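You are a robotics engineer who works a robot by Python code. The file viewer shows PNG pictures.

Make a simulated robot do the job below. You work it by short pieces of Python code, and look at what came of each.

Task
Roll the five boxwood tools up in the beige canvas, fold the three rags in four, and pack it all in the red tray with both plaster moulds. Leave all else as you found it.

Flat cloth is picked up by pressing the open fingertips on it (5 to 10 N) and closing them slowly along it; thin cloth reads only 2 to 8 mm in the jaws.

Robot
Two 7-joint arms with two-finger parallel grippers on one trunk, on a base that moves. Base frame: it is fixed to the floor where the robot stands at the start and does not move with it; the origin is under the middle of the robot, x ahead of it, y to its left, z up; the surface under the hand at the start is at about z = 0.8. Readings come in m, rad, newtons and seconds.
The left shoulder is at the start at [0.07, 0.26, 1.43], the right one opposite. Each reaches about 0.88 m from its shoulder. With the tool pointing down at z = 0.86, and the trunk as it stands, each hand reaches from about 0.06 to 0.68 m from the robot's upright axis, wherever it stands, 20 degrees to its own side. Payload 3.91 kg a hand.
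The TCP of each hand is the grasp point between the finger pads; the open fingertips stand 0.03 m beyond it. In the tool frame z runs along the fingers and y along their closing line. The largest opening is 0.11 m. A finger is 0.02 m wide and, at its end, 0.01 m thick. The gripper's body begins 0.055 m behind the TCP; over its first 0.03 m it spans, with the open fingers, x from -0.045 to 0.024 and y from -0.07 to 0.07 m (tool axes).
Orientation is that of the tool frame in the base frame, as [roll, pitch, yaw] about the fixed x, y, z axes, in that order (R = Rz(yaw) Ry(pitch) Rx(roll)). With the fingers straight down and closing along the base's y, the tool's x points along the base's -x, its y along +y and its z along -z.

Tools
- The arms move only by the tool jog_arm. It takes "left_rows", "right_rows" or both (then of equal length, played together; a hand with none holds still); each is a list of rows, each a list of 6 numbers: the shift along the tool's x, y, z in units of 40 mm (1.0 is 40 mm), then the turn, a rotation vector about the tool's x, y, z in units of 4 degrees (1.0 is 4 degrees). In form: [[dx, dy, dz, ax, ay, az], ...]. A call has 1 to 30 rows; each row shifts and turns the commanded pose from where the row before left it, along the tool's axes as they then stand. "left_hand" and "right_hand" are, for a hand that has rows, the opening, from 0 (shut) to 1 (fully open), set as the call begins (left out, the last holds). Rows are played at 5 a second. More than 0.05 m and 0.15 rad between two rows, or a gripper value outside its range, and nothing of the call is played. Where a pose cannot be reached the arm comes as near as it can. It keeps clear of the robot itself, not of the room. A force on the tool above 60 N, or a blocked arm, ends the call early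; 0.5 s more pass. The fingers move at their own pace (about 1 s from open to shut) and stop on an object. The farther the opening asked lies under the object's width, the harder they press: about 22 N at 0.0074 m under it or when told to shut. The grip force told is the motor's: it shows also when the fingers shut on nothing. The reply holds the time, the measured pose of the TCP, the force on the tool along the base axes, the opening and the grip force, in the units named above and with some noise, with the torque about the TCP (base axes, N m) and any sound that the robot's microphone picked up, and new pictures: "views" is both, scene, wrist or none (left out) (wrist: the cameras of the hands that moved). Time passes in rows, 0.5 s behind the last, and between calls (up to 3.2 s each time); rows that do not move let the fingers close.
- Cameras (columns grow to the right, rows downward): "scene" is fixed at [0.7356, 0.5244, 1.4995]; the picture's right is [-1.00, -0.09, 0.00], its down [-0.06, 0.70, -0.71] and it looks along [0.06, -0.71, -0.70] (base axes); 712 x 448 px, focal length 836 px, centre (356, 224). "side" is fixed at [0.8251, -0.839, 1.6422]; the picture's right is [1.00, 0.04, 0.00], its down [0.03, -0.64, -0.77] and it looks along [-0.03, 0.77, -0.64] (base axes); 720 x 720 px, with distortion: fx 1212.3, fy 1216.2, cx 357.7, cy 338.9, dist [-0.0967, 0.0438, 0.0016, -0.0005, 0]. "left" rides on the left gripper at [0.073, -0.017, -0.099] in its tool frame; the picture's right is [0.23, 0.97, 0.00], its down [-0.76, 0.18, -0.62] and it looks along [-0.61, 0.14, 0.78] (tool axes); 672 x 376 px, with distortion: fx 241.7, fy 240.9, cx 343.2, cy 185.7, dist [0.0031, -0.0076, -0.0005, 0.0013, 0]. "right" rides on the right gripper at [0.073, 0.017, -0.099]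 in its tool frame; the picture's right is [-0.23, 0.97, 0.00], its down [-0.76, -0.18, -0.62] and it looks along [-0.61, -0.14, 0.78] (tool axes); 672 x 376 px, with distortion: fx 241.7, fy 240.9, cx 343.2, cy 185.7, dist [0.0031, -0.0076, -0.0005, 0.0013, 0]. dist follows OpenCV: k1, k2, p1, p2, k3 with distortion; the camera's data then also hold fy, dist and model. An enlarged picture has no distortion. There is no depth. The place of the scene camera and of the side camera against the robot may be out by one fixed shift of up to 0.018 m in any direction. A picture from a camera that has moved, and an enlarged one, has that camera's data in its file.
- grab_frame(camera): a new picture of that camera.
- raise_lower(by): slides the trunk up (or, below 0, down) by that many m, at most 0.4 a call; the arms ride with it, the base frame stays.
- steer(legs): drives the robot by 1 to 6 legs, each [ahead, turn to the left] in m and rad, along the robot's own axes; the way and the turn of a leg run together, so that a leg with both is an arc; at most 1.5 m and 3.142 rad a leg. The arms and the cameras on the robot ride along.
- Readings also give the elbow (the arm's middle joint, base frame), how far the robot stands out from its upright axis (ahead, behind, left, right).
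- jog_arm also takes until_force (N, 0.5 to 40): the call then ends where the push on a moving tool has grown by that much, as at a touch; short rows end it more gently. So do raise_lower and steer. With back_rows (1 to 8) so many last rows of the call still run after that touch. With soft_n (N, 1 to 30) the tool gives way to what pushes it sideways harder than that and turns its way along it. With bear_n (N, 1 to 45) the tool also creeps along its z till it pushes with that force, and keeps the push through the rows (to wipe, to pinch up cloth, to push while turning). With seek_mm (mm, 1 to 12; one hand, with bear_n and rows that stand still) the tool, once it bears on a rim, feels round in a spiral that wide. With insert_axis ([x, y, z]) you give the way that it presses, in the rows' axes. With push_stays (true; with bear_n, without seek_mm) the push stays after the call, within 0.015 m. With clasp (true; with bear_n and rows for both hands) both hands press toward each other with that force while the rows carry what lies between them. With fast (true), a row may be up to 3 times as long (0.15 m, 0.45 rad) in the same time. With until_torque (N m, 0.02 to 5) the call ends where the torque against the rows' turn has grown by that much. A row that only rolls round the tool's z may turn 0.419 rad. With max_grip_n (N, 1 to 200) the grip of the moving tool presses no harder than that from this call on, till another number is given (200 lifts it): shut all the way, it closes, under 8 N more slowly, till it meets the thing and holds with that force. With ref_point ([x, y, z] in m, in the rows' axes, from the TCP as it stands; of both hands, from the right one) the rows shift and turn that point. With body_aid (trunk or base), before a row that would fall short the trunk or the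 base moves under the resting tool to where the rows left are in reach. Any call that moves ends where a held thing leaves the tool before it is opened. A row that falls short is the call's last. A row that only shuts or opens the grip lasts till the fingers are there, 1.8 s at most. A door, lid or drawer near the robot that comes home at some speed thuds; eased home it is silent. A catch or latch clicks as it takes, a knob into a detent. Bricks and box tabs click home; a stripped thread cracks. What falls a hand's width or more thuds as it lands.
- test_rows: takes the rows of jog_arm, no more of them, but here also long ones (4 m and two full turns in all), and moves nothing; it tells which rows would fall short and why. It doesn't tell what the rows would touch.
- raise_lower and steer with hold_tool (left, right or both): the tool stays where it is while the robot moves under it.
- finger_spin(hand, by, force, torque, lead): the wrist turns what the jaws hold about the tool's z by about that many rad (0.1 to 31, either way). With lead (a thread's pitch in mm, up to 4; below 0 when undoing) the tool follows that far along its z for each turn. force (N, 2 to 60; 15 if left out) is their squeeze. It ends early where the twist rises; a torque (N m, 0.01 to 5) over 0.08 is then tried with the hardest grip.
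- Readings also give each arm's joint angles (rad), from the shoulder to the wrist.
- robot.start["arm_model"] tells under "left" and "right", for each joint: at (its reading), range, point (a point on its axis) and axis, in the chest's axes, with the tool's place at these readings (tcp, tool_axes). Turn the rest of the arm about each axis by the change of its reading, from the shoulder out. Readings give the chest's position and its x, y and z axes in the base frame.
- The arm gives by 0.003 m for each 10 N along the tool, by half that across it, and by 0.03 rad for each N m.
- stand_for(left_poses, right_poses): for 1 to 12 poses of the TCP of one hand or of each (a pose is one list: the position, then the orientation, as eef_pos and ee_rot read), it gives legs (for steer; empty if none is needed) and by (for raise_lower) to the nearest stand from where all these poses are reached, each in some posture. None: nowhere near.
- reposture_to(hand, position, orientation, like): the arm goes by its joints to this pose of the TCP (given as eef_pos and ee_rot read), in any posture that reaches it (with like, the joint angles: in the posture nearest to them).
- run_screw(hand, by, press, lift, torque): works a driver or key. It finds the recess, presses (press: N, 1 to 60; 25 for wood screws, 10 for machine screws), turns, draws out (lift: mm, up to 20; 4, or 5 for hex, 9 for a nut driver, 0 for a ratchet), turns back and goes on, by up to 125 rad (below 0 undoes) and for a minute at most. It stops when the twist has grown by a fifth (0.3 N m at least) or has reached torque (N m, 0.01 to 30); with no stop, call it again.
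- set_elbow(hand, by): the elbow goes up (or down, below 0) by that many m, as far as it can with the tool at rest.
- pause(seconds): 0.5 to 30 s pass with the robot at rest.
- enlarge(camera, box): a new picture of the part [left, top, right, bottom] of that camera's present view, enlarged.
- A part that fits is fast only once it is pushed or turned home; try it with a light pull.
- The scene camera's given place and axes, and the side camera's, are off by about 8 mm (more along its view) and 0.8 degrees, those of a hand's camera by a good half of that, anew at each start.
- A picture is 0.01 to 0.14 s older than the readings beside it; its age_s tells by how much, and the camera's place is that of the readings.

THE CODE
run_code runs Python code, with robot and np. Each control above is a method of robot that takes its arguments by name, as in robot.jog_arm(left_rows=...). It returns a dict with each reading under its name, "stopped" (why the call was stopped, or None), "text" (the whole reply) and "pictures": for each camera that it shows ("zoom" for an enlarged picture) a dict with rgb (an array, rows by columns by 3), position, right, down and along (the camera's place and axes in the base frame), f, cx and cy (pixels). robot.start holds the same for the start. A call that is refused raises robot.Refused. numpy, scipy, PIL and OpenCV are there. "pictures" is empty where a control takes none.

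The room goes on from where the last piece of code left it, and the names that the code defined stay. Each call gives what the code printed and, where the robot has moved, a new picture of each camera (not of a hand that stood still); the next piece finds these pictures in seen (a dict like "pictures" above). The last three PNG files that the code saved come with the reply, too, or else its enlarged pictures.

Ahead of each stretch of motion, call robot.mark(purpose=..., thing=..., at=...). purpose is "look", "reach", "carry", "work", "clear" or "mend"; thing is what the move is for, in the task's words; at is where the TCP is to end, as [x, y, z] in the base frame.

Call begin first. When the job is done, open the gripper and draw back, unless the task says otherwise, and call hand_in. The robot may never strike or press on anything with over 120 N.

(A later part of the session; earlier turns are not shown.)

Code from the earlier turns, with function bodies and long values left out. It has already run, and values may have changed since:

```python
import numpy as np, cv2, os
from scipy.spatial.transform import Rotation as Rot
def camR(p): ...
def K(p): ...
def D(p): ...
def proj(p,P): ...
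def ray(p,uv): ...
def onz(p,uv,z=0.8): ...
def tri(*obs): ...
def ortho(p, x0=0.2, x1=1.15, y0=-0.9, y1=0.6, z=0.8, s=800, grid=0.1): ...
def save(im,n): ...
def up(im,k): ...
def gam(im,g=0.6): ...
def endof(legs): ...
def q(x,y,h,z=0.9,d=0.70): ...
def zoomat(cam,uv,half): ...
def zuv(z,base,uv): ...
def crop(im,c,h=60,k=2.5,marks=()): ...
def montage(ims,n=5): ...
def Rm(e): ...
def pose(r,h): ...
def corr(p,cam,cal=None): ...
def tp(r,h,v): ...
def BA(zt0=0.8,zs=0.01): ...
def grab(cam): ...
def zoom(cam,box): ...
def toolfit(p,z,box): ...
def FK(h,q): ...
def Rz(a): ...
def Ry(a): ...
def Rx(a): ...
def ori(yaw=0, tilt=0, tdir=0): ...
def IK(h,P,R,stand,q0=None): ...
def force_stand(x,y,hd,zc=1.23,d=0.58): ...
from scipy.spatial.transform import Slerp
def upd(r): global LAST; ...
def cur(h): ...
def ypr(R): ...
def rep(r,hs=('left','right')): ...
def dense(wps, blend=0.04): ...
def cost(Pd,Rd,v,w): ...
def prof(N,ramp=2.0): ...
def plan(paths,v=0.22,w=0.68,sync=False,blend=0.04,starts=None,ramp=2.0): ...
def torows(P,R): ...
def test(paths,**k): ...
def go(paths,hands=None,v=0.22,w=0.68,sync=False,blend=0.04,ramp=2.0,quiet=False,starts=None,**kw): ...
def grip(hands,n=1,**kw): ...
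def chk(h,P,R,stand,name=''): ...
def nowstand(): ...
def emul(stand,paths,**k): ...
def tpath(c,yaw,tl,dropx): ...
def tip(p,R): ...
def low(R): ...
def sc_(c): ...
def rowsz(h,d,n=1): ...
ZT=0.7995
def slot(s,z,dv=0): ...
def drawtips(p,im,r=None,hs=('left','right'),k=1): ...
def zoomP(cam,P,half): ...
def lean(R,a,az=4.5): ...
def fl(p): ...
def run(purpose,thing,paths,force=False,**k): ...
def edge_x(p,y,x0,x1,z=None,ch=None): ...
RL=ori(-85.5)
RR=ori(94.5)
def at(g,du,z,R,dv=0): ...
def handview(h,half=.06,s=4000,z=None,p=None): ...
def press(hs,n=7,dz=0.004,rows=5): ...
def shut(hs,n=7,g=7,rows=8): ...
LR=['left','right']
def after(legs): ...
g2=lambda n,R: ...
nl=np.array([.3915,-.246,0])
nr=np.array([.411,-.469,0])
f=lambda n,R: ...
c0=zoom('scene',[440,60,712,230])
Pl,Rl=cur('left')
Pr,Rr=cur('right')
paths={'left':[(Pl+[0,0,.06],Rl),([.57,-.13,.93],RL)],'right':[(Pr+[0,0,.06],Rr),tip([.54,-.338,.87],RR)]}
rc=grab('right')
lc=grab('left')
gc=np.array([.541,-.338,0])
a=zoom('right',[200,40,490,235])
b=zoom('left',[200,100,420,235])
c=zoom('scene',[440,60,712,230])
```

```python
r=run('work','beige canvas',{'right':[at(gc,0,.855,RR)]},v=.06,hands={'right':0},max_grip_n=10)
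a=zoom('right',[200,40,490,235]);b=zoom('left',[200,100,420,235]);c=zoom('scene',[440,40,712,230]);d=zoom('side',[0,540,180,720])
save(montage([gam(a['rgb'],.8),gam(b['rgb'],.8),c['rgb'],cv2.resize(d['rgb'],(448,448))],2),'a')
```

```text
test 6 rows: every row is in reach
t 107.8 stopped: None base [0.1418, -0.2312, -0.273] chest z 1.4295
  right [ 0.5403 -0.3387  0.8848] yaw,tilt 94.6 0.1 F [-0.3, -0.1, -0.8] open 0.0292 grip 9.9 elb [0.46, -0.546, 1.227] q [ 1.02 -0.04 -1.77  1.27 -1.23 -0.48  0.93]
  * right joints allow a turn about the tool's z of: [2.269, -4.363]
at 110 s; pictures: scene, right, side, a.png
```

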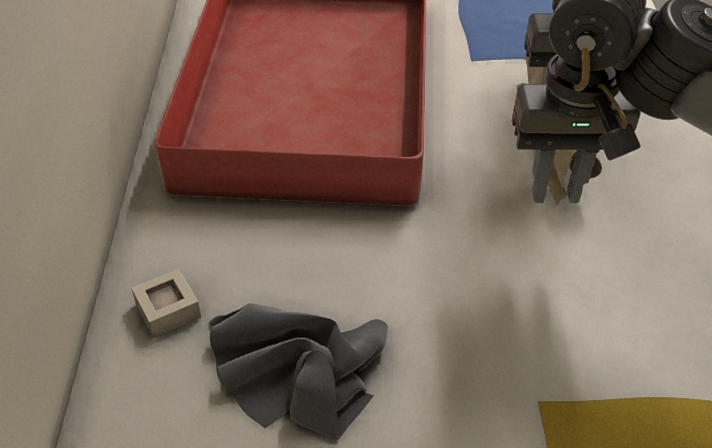

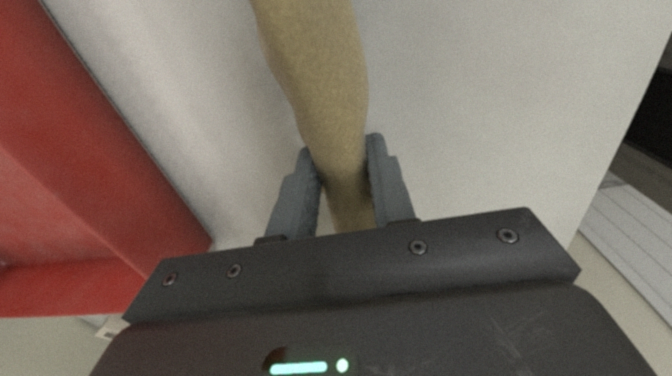

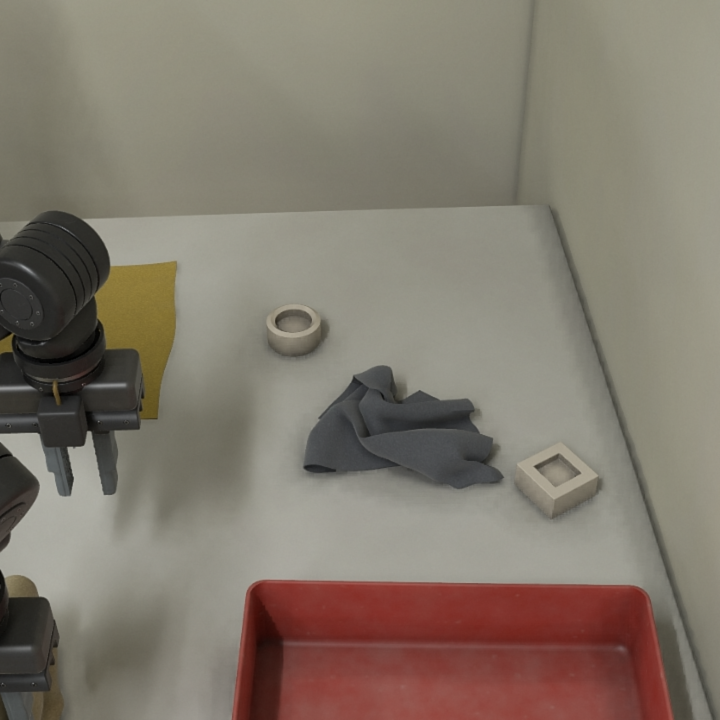

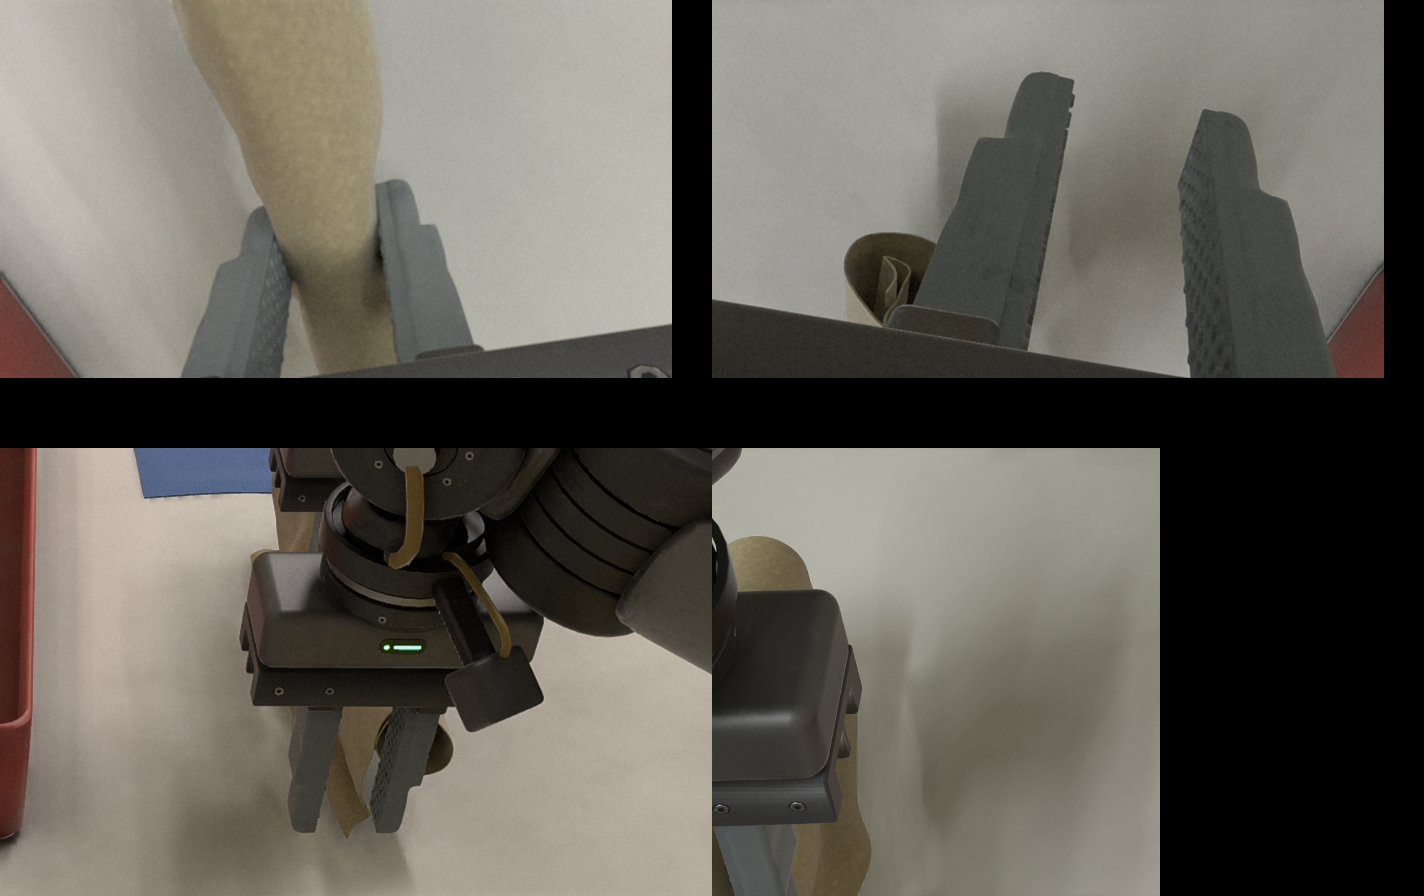

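```python
r=run('work','beige canvas',{'right':[at(gc,.008,.835,lean(RR,-8)),at(gc,.03,.818,lean(RR,-16)),at(gc,.055,.810,lean(RR,-16))]},v=.05,blend=.015)
a=zoom('right',[200,40,490,235]);b=zoom('left',[260,100,480,235]);c=zoom('scene',[440,40,712,230]);d=zoom('side',[0,540,180,720])
save(montage([gam(a['rgb'],.8),gam(b['rgb'],.8),c['rgb'],cv2.resize(d['rgb'],(448,448))],2),'a')
```

```text
test 10 rows: right hand would fall short: row 6, 7, 8, 9, 10 (row 6: the arm would meet the robot's body; short by 0.005 m and 0.017 rad; the last pose is in reach with the trunk moved by -0.1 m; with body_aid the robot looks for a place from which the rows are in reach)
Traceback (most recent call last):
  File "code52", line 1, in <module>
    r=run('work','beige canvas',{'right':[at(gc,.008,.835,lean(RR,-8)),at(gc,.03,.818,lean(RR,-16)),at(gc,.055,.810,lean(RR,-16))]},v=.05,blend=.015)
  File "code27", line 4, in run
    if 'every row' not in t and not force: raise RuntimeError('not in reach')
                                           ^^^^^^^^^^^^^^^^^^^^^^^^^^^^^^^^^^
RuntimeError: not in reach
at 115 s; pictures: scene, side
```

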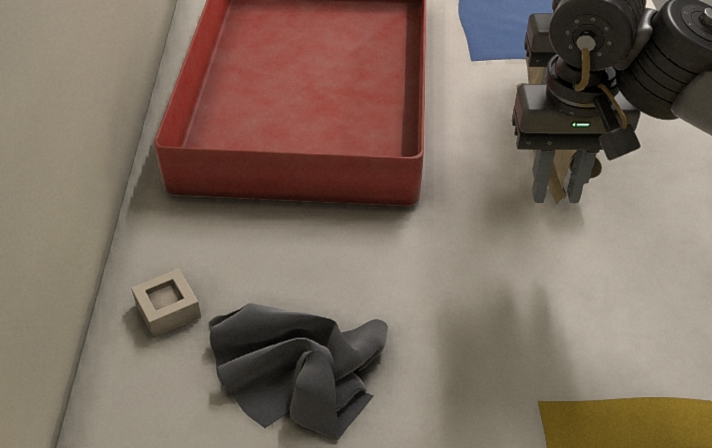

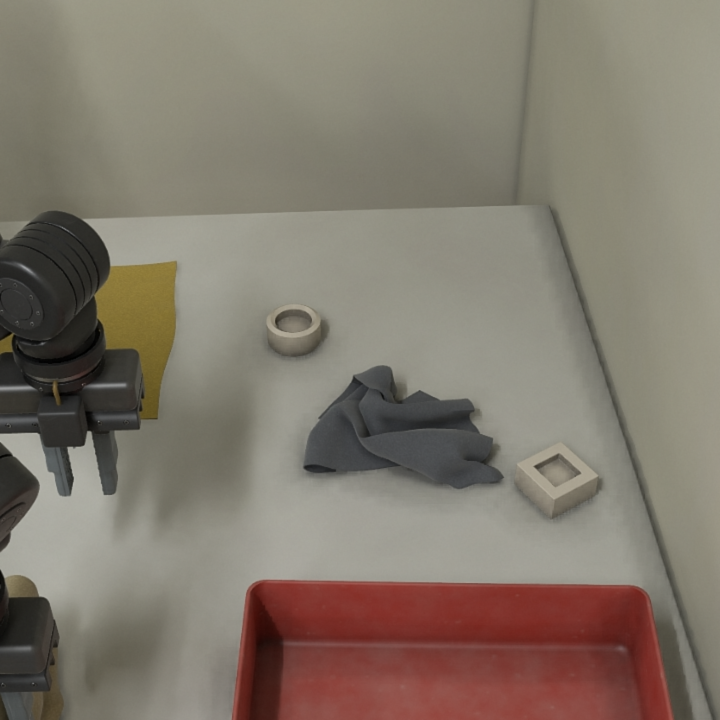

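```python
for l,du in((-8,.055),(-4,.055),(0,.055),(0,.045)):
    paths={'right':[at(gc,.008,.835,lean(RR,l)),at(gc,.03,.817,lean(RR,l)),at(gc,du,.8065-l*.0003,lean(RR,l))]}
    if 'every row' in test(paths,v=.05,blend=.015): break
print(l,du)
r=run('work','beige canvas',paths,v=.05,blend=.015)
a=zoom('right',[200,40,490,235]);b=zoom('left',[260,100,480,235]);c=zoom('scene',[440,40,712,230]);d=zoom('side',[0,540,180,720])
save(montage([gam(a['rgb'],.8),gam(b['rgb'],.8),c['rgb'],cv2.resize(d['rgb'],(448,448))],2),'a')
```

```text
test 10 rows: right hand would fall short: row 9 (row 9: the arm would meet the robot's body; short by 0.004 m and 0.0 rad; another posture of the arm reaches the last pose; with body_aid the robot looks for a place from which the rows are in reach)
test 10 rows: every row is in reach
-4 0.055
test 10 rows: every row is in reach
t 122.3 stopped: None base [0.1418, -0.2312, -0.273] chest z 1.4295
  right [ 0.5982 -0.3328  0.8382] yaw,tilt 94.6 3.6 F [-0.2, 0.0, 0.1] open 0.0289 grip 10.0 elb [0.458, -0.459, 1.224] q [ 0.98 -0.26 -1.84  0.6  -1.09 -0.2   0.54]
  * right joints allow a turn about the tool's z of: [3.491, -4.014]
at 125 s; pictures: scene, right, side, a.png
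```

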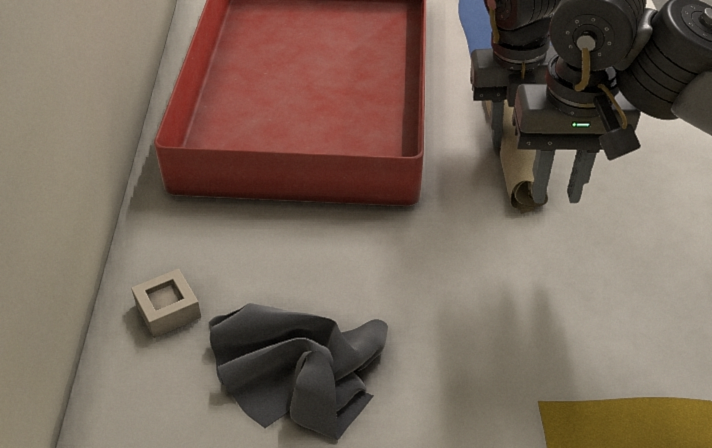

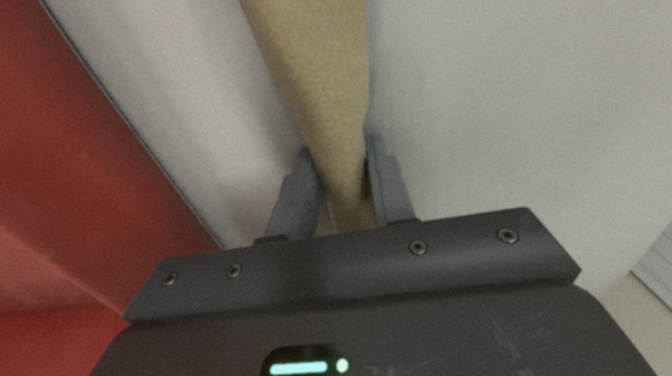

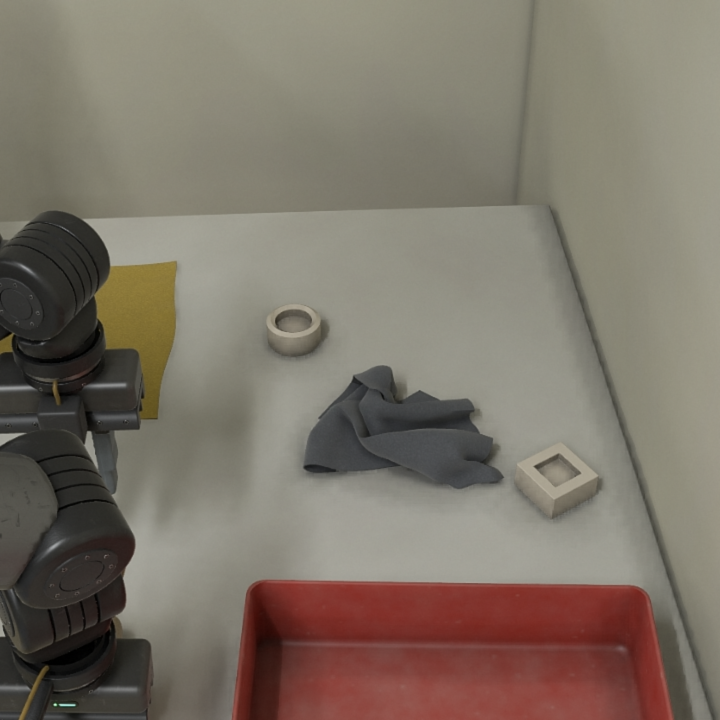

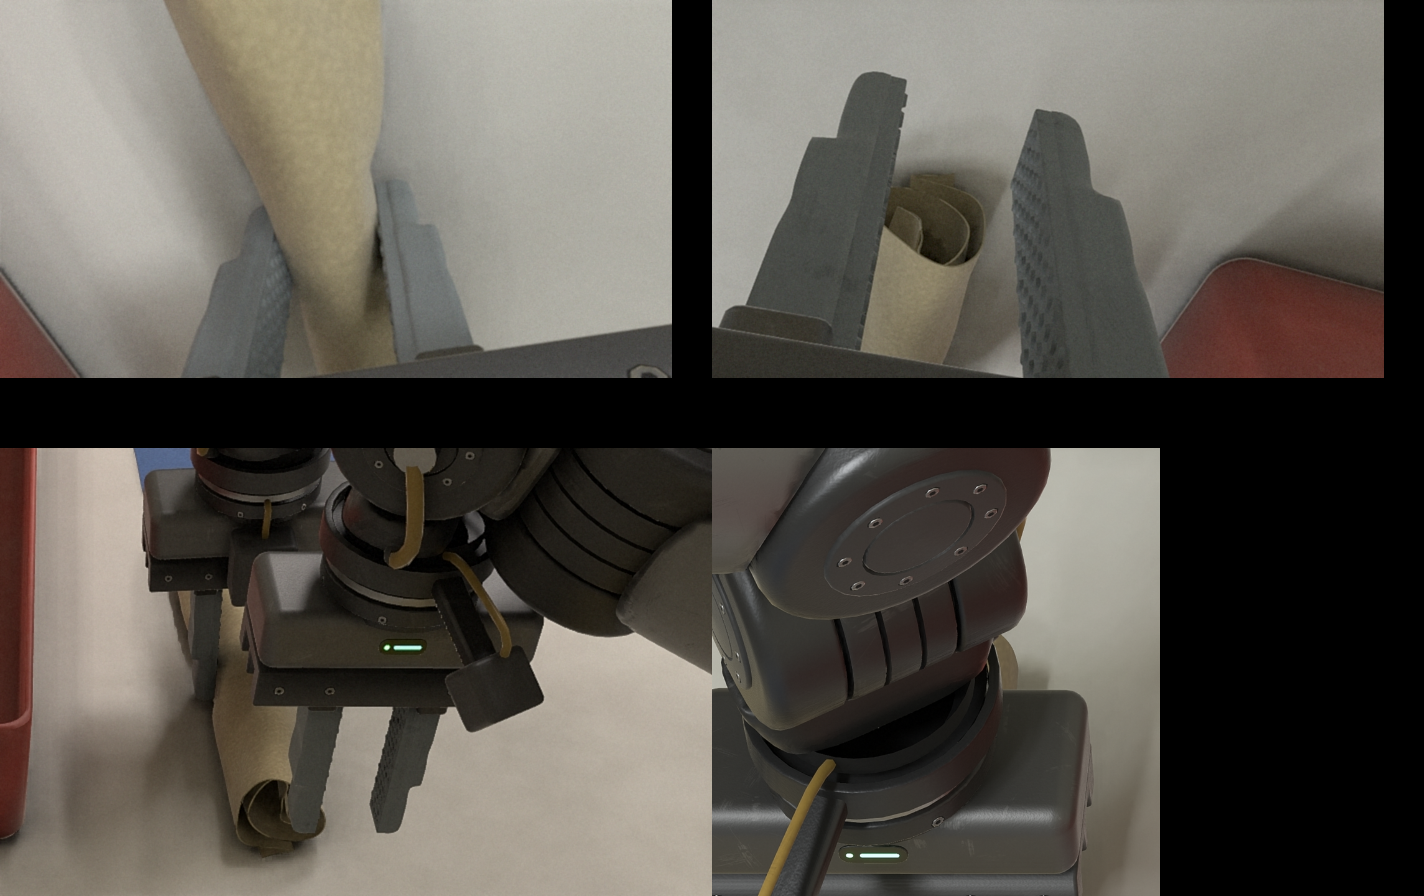

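```python
robot.mark(purpose='clear',thing='beige canvas',at=[.52,-.42,.93])
r=grip({'right':.056})
P,R=cur('right')
r=run('clear','beige canvas',{'right':[(P+[0,0,.07],R),([.52,-.44,.93],RR)]})
c=zoom('scene',[440,40,712,230]);d=zoom('side',[0,540,180,720])
save(montage([c['rgb'],cv2.resize(d['rgb'],(448,448))],2),'a')
```

```text
t 126.4 stopped: None base [0.1418, -0.2312, -0.273] chest z 1.4295
  right [ 0.5982 -0.3328  0.8379] yaw,tilt 94.6 3.8 F [-0.1, -0.2, 0.3] open 0.0562 grip 0.0 elb [0.457, -0.456, 1.224] q [ 0.98 -0.27 -1.84  0.59 -1.1  -0.19  0.53]
  * right joints allow a turn about the tool's z of: [3.491, -4.014]
test 7 rows: every row is in reach
t 128.5 stopped: None base [0.1418, -0.2312, -0.273] chest z 1.4294
  right [ 0.5197 -0.4401  0.9297] yaw,tilt 94.5 0.3 F [0.4, 0.5, 0.3] open 0.0562 grip 0.1 elb [0.456, -0.652, 1.278] q [ 1.18  0.23 -1.86  1.64 -1.21 -0.4   1.04]
  * right joints allow a turn about the tool's z of: [1.92, -4.363]
at 129 s; pictures: scene, right, side, a.png
```

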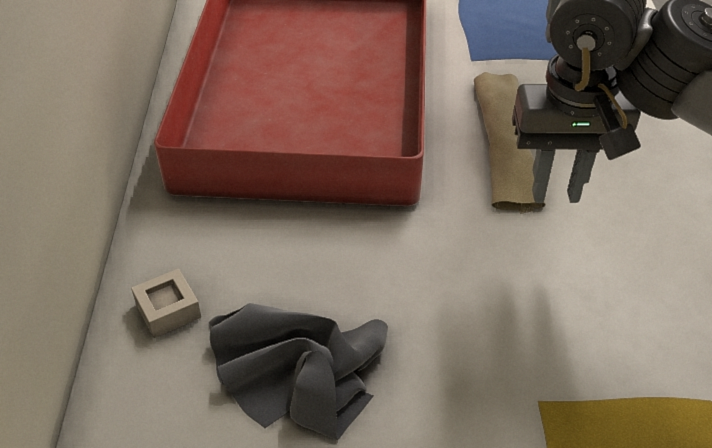

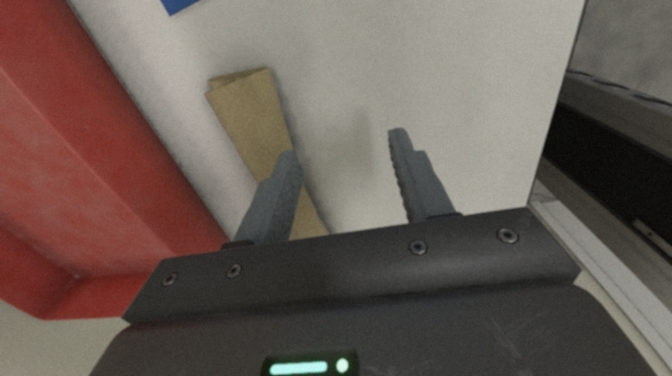

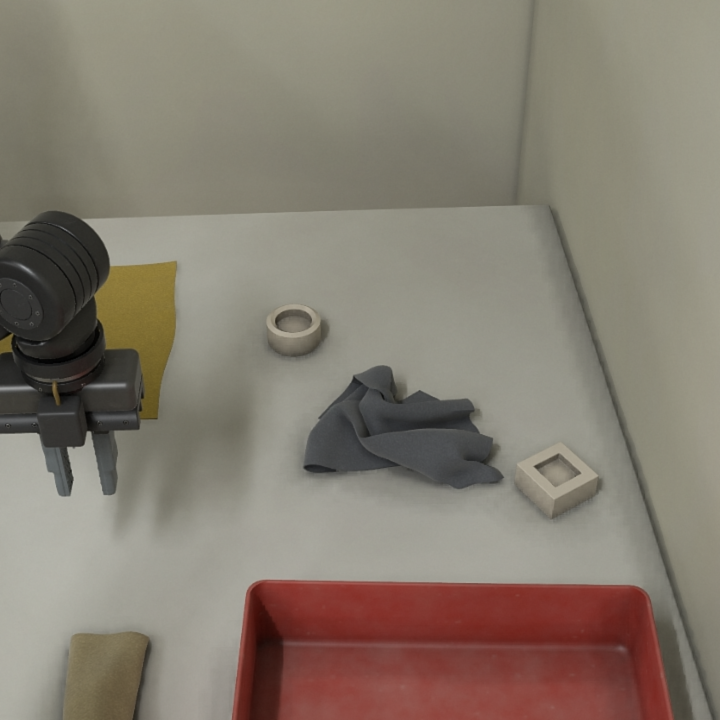

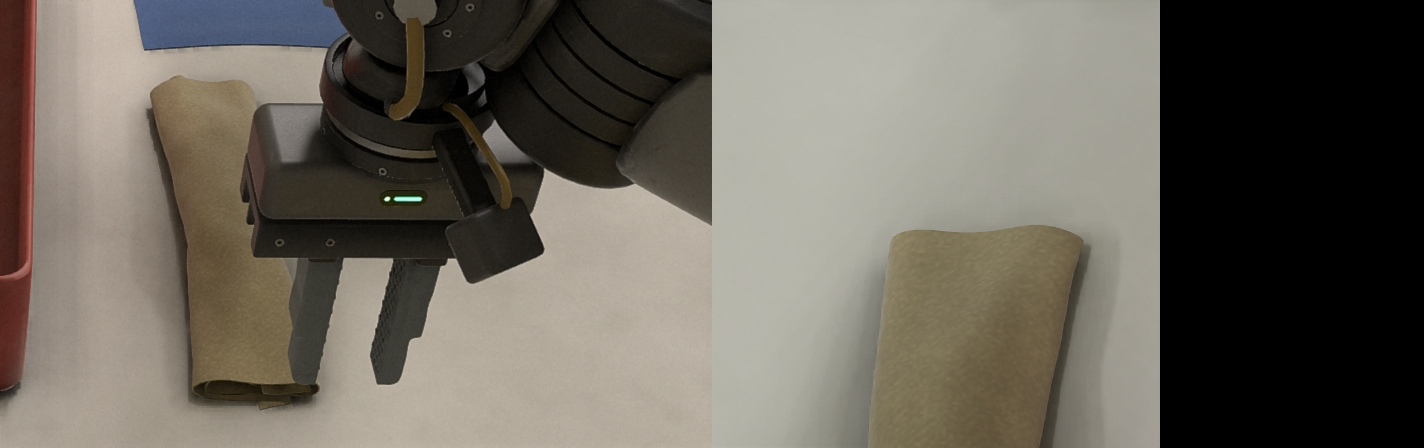

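```python
def v3(p): return np.array([p[0],p[1],0.])
def az(d): return np.degrees(np.arctan2(d[1],d[0]))
def unit(d): d=np.array(d,float);return d/np.linalg.norm(d)
def foldpath(g,e,R,hf=.46,zend=.808,l0=0,l1=-8,Rend=None):
    g=v3(g);e=v3(e);d=e-g;L=np.linalg.norm(d);a=az(d);H=hf*L;Rend=R if Rend is None else Rend
    W=[(.04,.16,0),(.24,.62,l0),(.5,1.06,l0),(.76,.66,(l0+l1)/2),(.97,.18,l1),(1,0,l1)]
    sl=Slerp([0,1],Rot.from_matrix([R,Rend]))
    return [tip(g+d*s+[0,0,max(.802+H*k,zend)],lean(sl(s).as_matrix(),l,a)) for s,k,l in W]
def down(g,R,z0=.86): return [tip(v3(g)+[0,0,z0],R),tip(v3(g)+[0,0,.802],R)]
Y=dict(FR=v3((.587,.061)),FL=v3((.564,.331)),NR=v3((.3145,.043)),NL=v3((.298,.315)))
def inset(C,k,a=.02):
    c=sum(C.values())/4;return C[k]+unit(c-C[k])*a*1.414
yi={k:inset(Y,k) for k in Y}
def chain(st,name,*segs):
    print(name,end=' ');emul(st,{h:sum([s[h] for s in segs],[]) for h in LR},sync=True)
def short(t): return t
for st in[(.142,-.12,50,1.43),(.142,-.1,40,1.43),(.12,-.05,35,1.43),(.18,-.12,55,1.43)]:
    print(st)
    Ra,Rb=ori(-86.5),ori(93.5)
    chain(st,'B1',{'left':down(yi['NL'],Ra)+foldpath(yi['NL'],yi['FL'],Ra),'right':down(yi['NR'],Rb)+foldpath(yi['NR'],yi['FR'],Rb)})
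    Ra,Rb=ori(3.5),ori(183.5)
    chain(st,'A1',{'left':down(yi['NR'],Ra)+foldpath(yi['NR'],yi['NL'],Ra),'right':down(yi['FR'],Rb)+foldpath(yi['FR'],yi['FL'],Rb)})
```

```text
(0.142, -0.12, 50, 1.43)
B1 test 19 rows: left hand would fall short: row 15, 16, 17, 18, 19 (row 15: the arm would meet the robot's body; short by 0.03 m and 0.017 rad; the last pose is in reach with the trunk moved by -0.2 m; with body_aid the robot looks for a place from which the rows are in reach)
A1 test 16 rows: left hand would fall short: row 4, 5, 6, 7 (row 4: the arm would meet the robot's body; short by 0.029 m and 0.035 rad; another posture of the arm reaches the last pose; with body_aid the robot looks for a place from which the rows are in reach) | right hand would fall short: row 14, 15, 16 (row 14: joint 3 at its end (1 is at the shoulder); short by 0.005 m and 0.0 rad; the last pose is in reach with the trunk moved by -0.2 m; with body_aid the robot looks for a place from which the rows are in reach)
(0.142, -0.1, 40, 1.43)
B1 test 18 rows: left hand would fall short: row 18 (row 18: the arm is stretched; short by 0.011 m and 0.0 rad; the last pose is in reach with the trunk moved by -0.15 m; with body_aid the robot looks for a place from which the rows are in reach)
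A1 test 16 rows: left hand would fall short: row 4, 5, 6, 10, 11 (row 4: the arm would meet the robot's body; short by 0.041 m and 0.087 rad; another posture of the arm reaches the last pose; with body_aid the robot looks for a place from which the rows are in reach) | right hand would fall short: row 14, 15, 16 (row 14: the arm would meet the robot's body; short by 0.039 m and 0.035 rad; no clear posture reaches the last pose from here; it does with the base 0.1 m ahead and 0.0 to the left and the trunk moved by -0.15; with body_aid the robot looks for a place from which the rows are in reach)
(0.12, -0.05, 35, 1.43)
B1 test 17 rows: every row is in reach
A1 test 17 rows: left hand would fall short: row 4, 5, 6, 7, 11 (row 4: the arm would meet the robot's body; short by 0.042 m and 0.105 rad; another posture of the arm reaches the last pose; with body_aid the robot looks for a place from which the rows are in reach) | right hand would fall short: row 15, 16, 17 (row 15: the arm would meet the robot's body; short by 0.028 m and 0.035 rad; the last pose is in reach with the trunk moved by -0.3 m; with body_aid the robot looks for a place from which the rows are in reach)
(0.18, -0.12, 55, 1.43)
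B1 test 20 rows: left hand would fall short: row 16, 17, 18, 19, 20 (row 16: the arm would meet the robot's body; short by 0.03 m and 0.017 rad; the last pose is in reach with the trunk moved by -0.6 m; with body_aid the robot looks for a place from which the rows are in reach)
A1 test 17 rows: left hand would fall short: row 4, 5, 6, 7 (row 4: the arm would meet the robot's body; short by 0.01 m and 0.017 rad; another posture of the arm reaches the last pose; with body_aid the robot looks for a place from which the rows are in reach) | right hand would fall short: row 16, 17 (row 16: joint 3 at its end (1 is at the shoulder); short by 0.016 m and 0.017 rad; the last pose is in reach with the trunk moved by -0.1 m; with body_aid the robot looks for a place from which the rows are in reach)
at 129 s; pictures: scene, side
```

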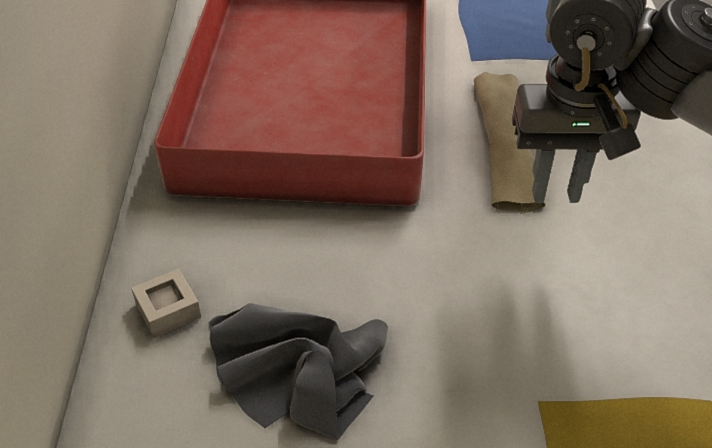

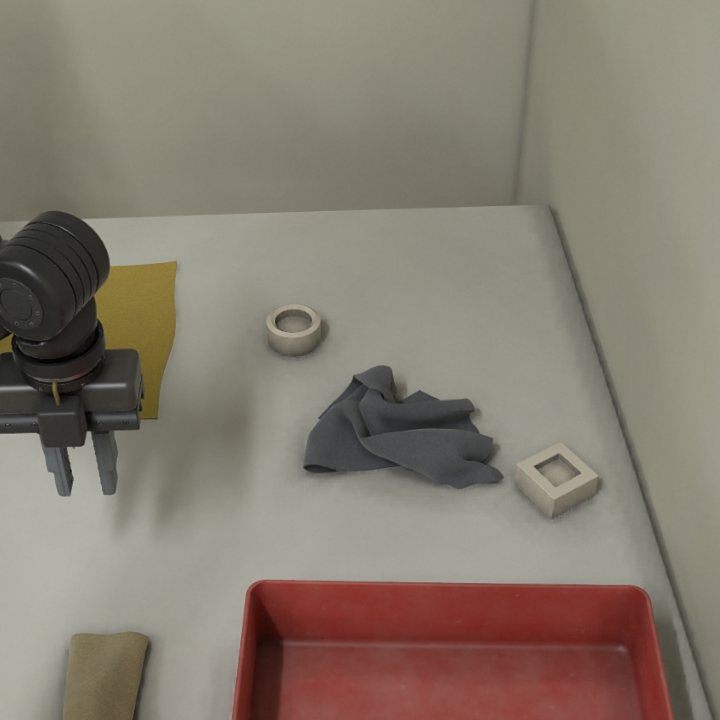

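```python
legs=[[-.085,1.66],[.20,0],[.02,-.78]];st=after(legs);print(st)
Ra,Rb=ori(-86.5),ori(93.5)
chain(st,'B1',{'left':down(yi['NL'],Ra)+foldpath(yi['NL'],yi['FL'],Ra),'right':down(yi['NR'],Rb)+foldpath(yi['NR'],yi['FR'],Rb)})
t=emul(st,{'left':down((.515,.075),ori(3.5))+foldpath((.515,.075),(.5,.315),ori(3.5))})
robot.mark(purpose='reach',thing='yellow rag',at=[.32,.30,.93])
r=upd(robot.steer(legs=legs));rep(r)
```

```text
(np.float64(0.12762797443039753), np.float64(-0.06041170459229106), np.float64(34.77318401459543), 1.4294)
B1 test 17 rows: every row is in reach
test 18 rows: left hand would fall short: row 5, 6, 7, 8, 12, 13 (row 5: the arm would meet the robot's body; short by 0.03 m and 0.07 rad; another posture of the arm reaches the last pose; with body_aid the robot looks for a place from which the rows are in reach)
t 136.3 stopped: None base [0.133, -0.0587, 0.592] chest z 1.4294
  left [0.3275 0.3319 0.9301] yaw,tilt -35.6 0.2 F [0.3, -0.1, -0.1] open 0.0263 grip 0.0 elb [0.046, 0.221, 1.051] q [-0.04  0.08 -0.25  1.95  0.2  -1.9  -1.15]
  right [0.5315 0.0933 0.9302] yaw,tilt 143.8 0.1 F [0.0, 0.0, 0.5] open 0.0562 grip 0.1 elb [0.652, -0.092, 1.278] q [ 1.18  0.23 -1.86  1.64 -1.22 -0.41  1.05]
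at 136 s; pictures: scene, right, left, side
```

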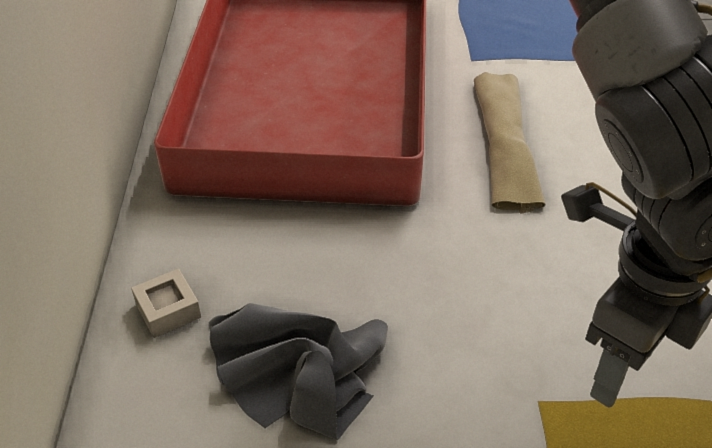

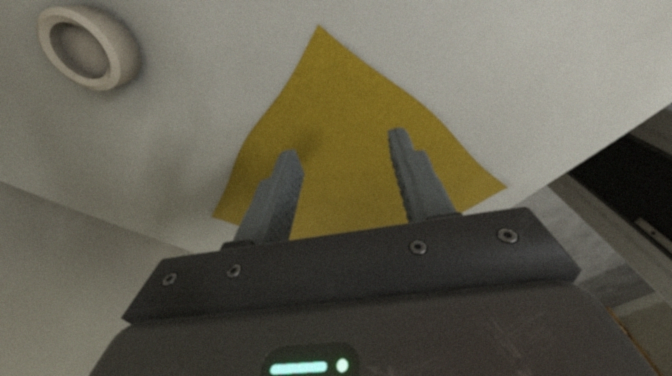

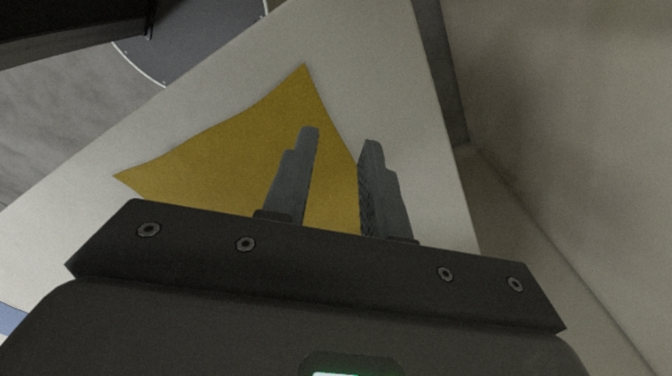

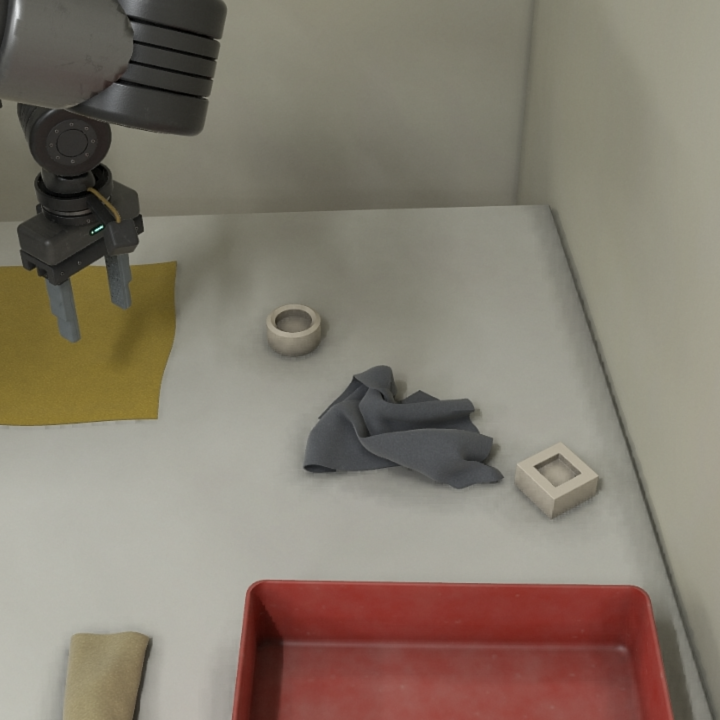

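```python
lc=sc_('left');rc=sc_('right');z=ZT+.001
print('L: NL',onz(lc,(305,63),z),'NR',onz(lc,(113,176),z))
print('R: FR',onz(rc,(319,25),z),'FL',onz(rc,(212,216),z),'NR',onz(rc,(507,187),z))
print('left wall at floor',onz(lc,(469,143),0),onz(lc,(440,0),0),'table left edge',onz(lc,(410,0),ZT),onz(lc,(480,250),ZT),'front',onz(lc,(290,0),ZT),onz(lc,(0,212),ZT))
box=(.24,.64,-.02,.40)
save(montage([ortho(p,*box,z,1200,.05) for p in(lc,rc,sc_('side'))],3),'a')
```

```text
L: NL [0.29253246 0.31249501 0.8005    ] NR [0.31509585 0.0437031  0.8005    ]
R: FR [0.5856357  0.06104559 0.8005    ] FL [0.56342643 0.32851222 0.8005    ] NR [0.31404748 0.04265003 0.8005    ]
left wall at floor [1.0061863  0.69636183 0.        ] [0.40199241 0.64722822 0.        ] table left edge [0.28385986 0.40491476 0.7995    ] [0.62615364 0.43826123 0.7995    ] front [0.25005167 0.32197096 0.7995    ] [ 0.29652809 -0.17401736  0.7995    ]
at 136 s; pictures: a.png
```

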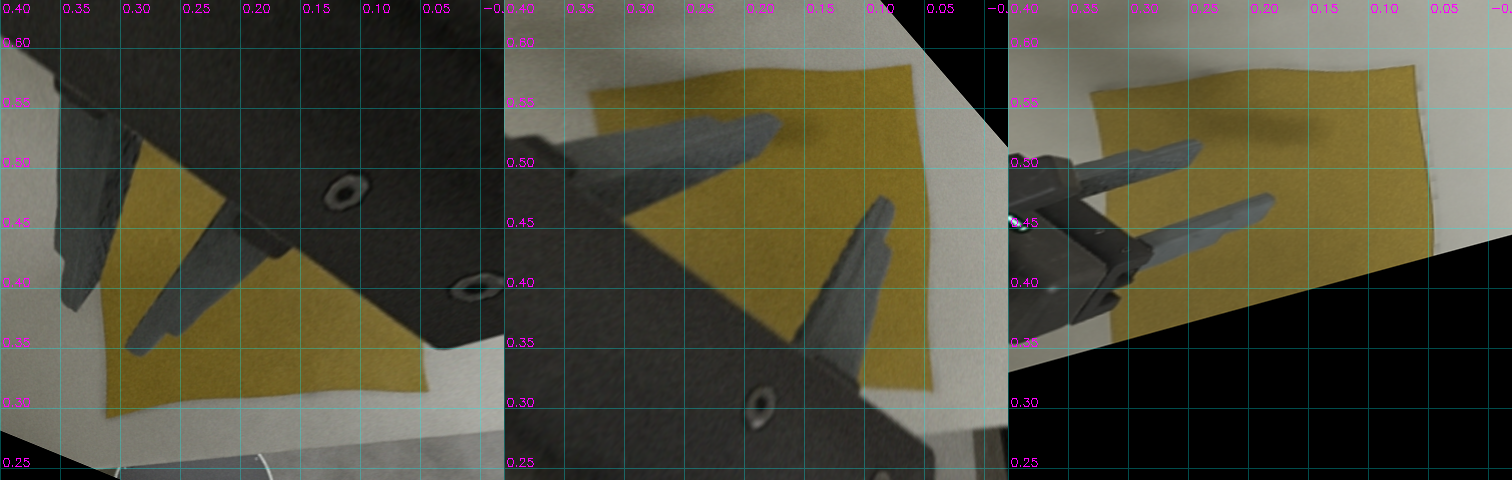

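```python
Y=dict(FR=v3((.586,.061)),FL=v3((.5637,.330)),NR=v3((.3146,.043)),NL=v3((.2925,.3125)))
Ra,Rb=ori(-85.5),ori(94.0)
gl=v3((.311,.293));gr=v3((.329,.064))
paths={'left':[tip(gl+[0,0,.85],Ra),tip(gl+[0,0,.808],Ra)],'right':[tip(gr+[0.02,0,.85],Rb),tip(gr+[0,0,.808],Rb)]}
test({'left':paths['left']+foldpath(gl,gl+[.235,.016,0],Ra),'right':paths['right']+foldpath(gr,gr+[.235,.016,0],Rb)},sync=True,v=.13)
r=run('reach','yellow rag',paths,hands={'left':.022,'right':.022})
save(montage([handview('left',.04,6000),handview('right',.04,6000)],2),'a')
```

```text
test 23 rows: every row is in reach
test 10 rows: every row is in reach
t 138.9 stopped: None base [0.133, -0.0587, 0.592] chest z 1.4299
  left [0.3113 0.2928 0.838 ] yaw,tilt -85.4 0.1 F [0.2, -0.1, -0.3] open 0.0229 grip 0.0 elb [0.021, 0.184, 1.051] q [-0.14  0.03 -0.22  1.74 -0.06 -1.6  -1.81]
  right [0.3295 0.0641 0.8377] yaw,tilt 94.1 0.1 F [-0.1, -0.1, 0.4] open 0.0211 grip 0.1 elb [0.536, -0.039, 1.175] q [ 0.87 -0.06 -2.05  1.61 -1.17 -0.72  2.22]
  * left joints allow a turn about the tool's z of: [2.269, -5.934] | right joints allow a turn about the tool's z of: [1.047, -5.411]
at 139 s; pictures: scene, right, left, side, a.png
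```

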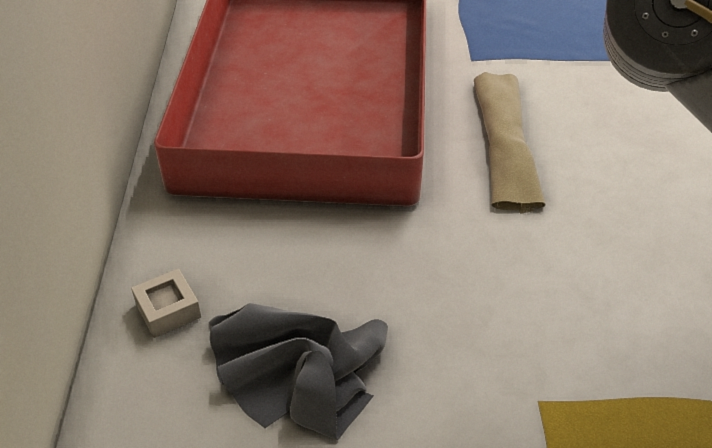

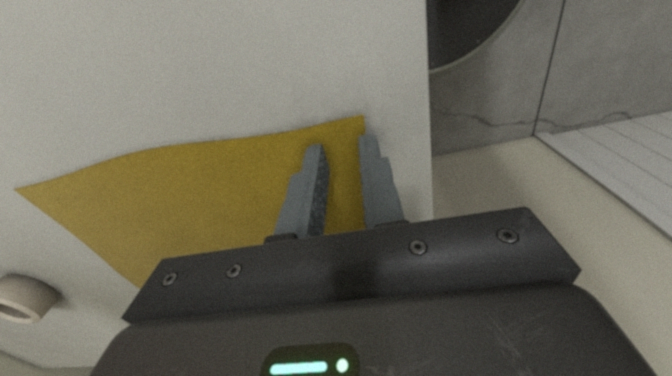

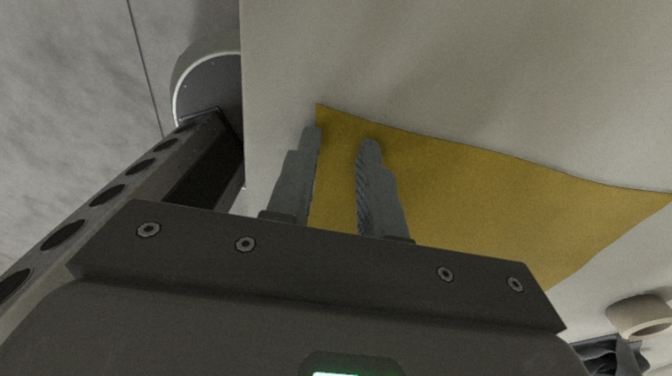

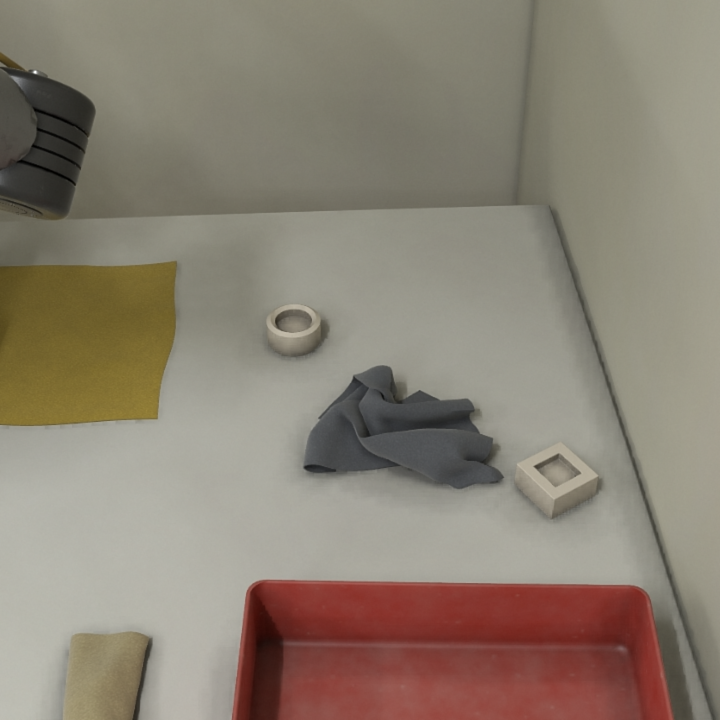

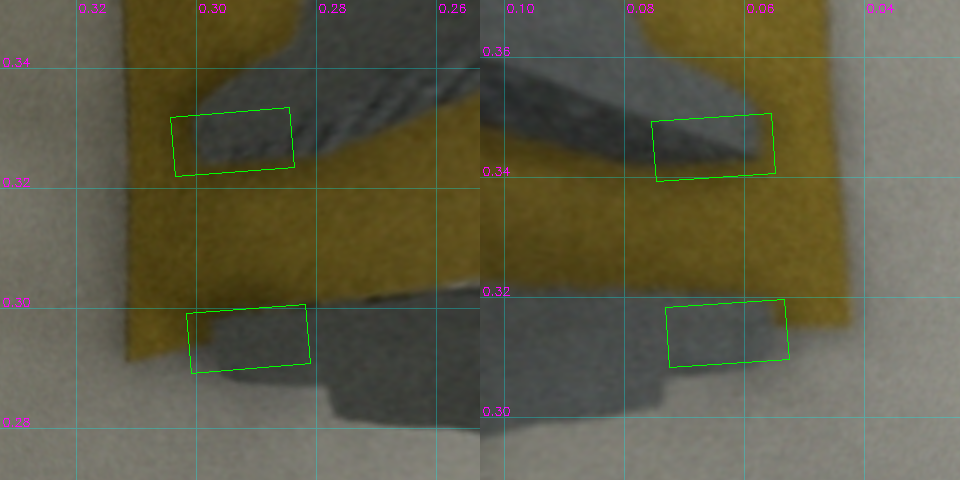

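```python
robot.mark(purpose='work',thing='yellow rag',at=fl(gl+[0,0,.831]))
r=press(LR,dz=.007,rows=4)
r=shut(LR,g=6,rows=3)
a=zoom('left',[270,70,420,170]);b=zoom('right',[270,70,420,170]);sd=grab('side')
save(montage([gam(a['rgb'],.7),gam(b['rgb'],.7),ortho(sd,.4,.62,.0,.38,ZT+.001,1760,.02)],2),'a')
```

```text
t 140.1 stopped: None base [0.133, -0.0587, 0.592] chest z 1.4298
  left [0.311  0.2926 0.8314] yaw,tilt -85.4 0.1 F [0.0, -0.1, 5.1] open 0.0204 grip 0.6 elb [0.021, 0.185, 1.051] q [-0.14  0.03 -0.22  1.72 -0.06 -1.57 -1.8 ]
  right [0.3292 0.0642 0.8316] yaw,tilt 94.2 0.0 F [0.7, -0.9, 9.3] open 0.0211 grip 0.0 elb [0.5341, -0.04, 1.172] q [ 0.86 -0.06 -2.06  1.58 -1.15 -0.72  2.19]
  * left joints allow a turn about the tool's z of: [2.269, -5.934] | right joints allow a turn about the tool's z of: [1.047, -5.411]
t 145.7 stopped: None base [0.133, -0.0587, 0.592] chest z 1.4299
  left [0.3114 0.2921 0.8314] yaw,tilt -85.6 0.3 F [1.1, 0.0, 7.3] open 0.0115 grip 5.0 elb [0.02, 0.1871, 1.051] q [-0.14  0.04 -0.23  1.72 -0.06 -1.57 -1.79]
  right [0.3286 0.064  0.8317] yaw,tilt 94.1 0.4 F [0.1, 1.0, 6.5] open 0.0 grip 2.0 elb [0.535, -0.042, 1.172] q [ 0.85 -0.06 -2.06  1.59 -1.14 -0.73  2.19]
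  * left joints allow a turn about the tool's z of: [2.269, -5.934] | right joints allow a turn about the tool's z of: [1.222, -5.411]
at 146 s; pictures: scene, right, left, side, a.png
```

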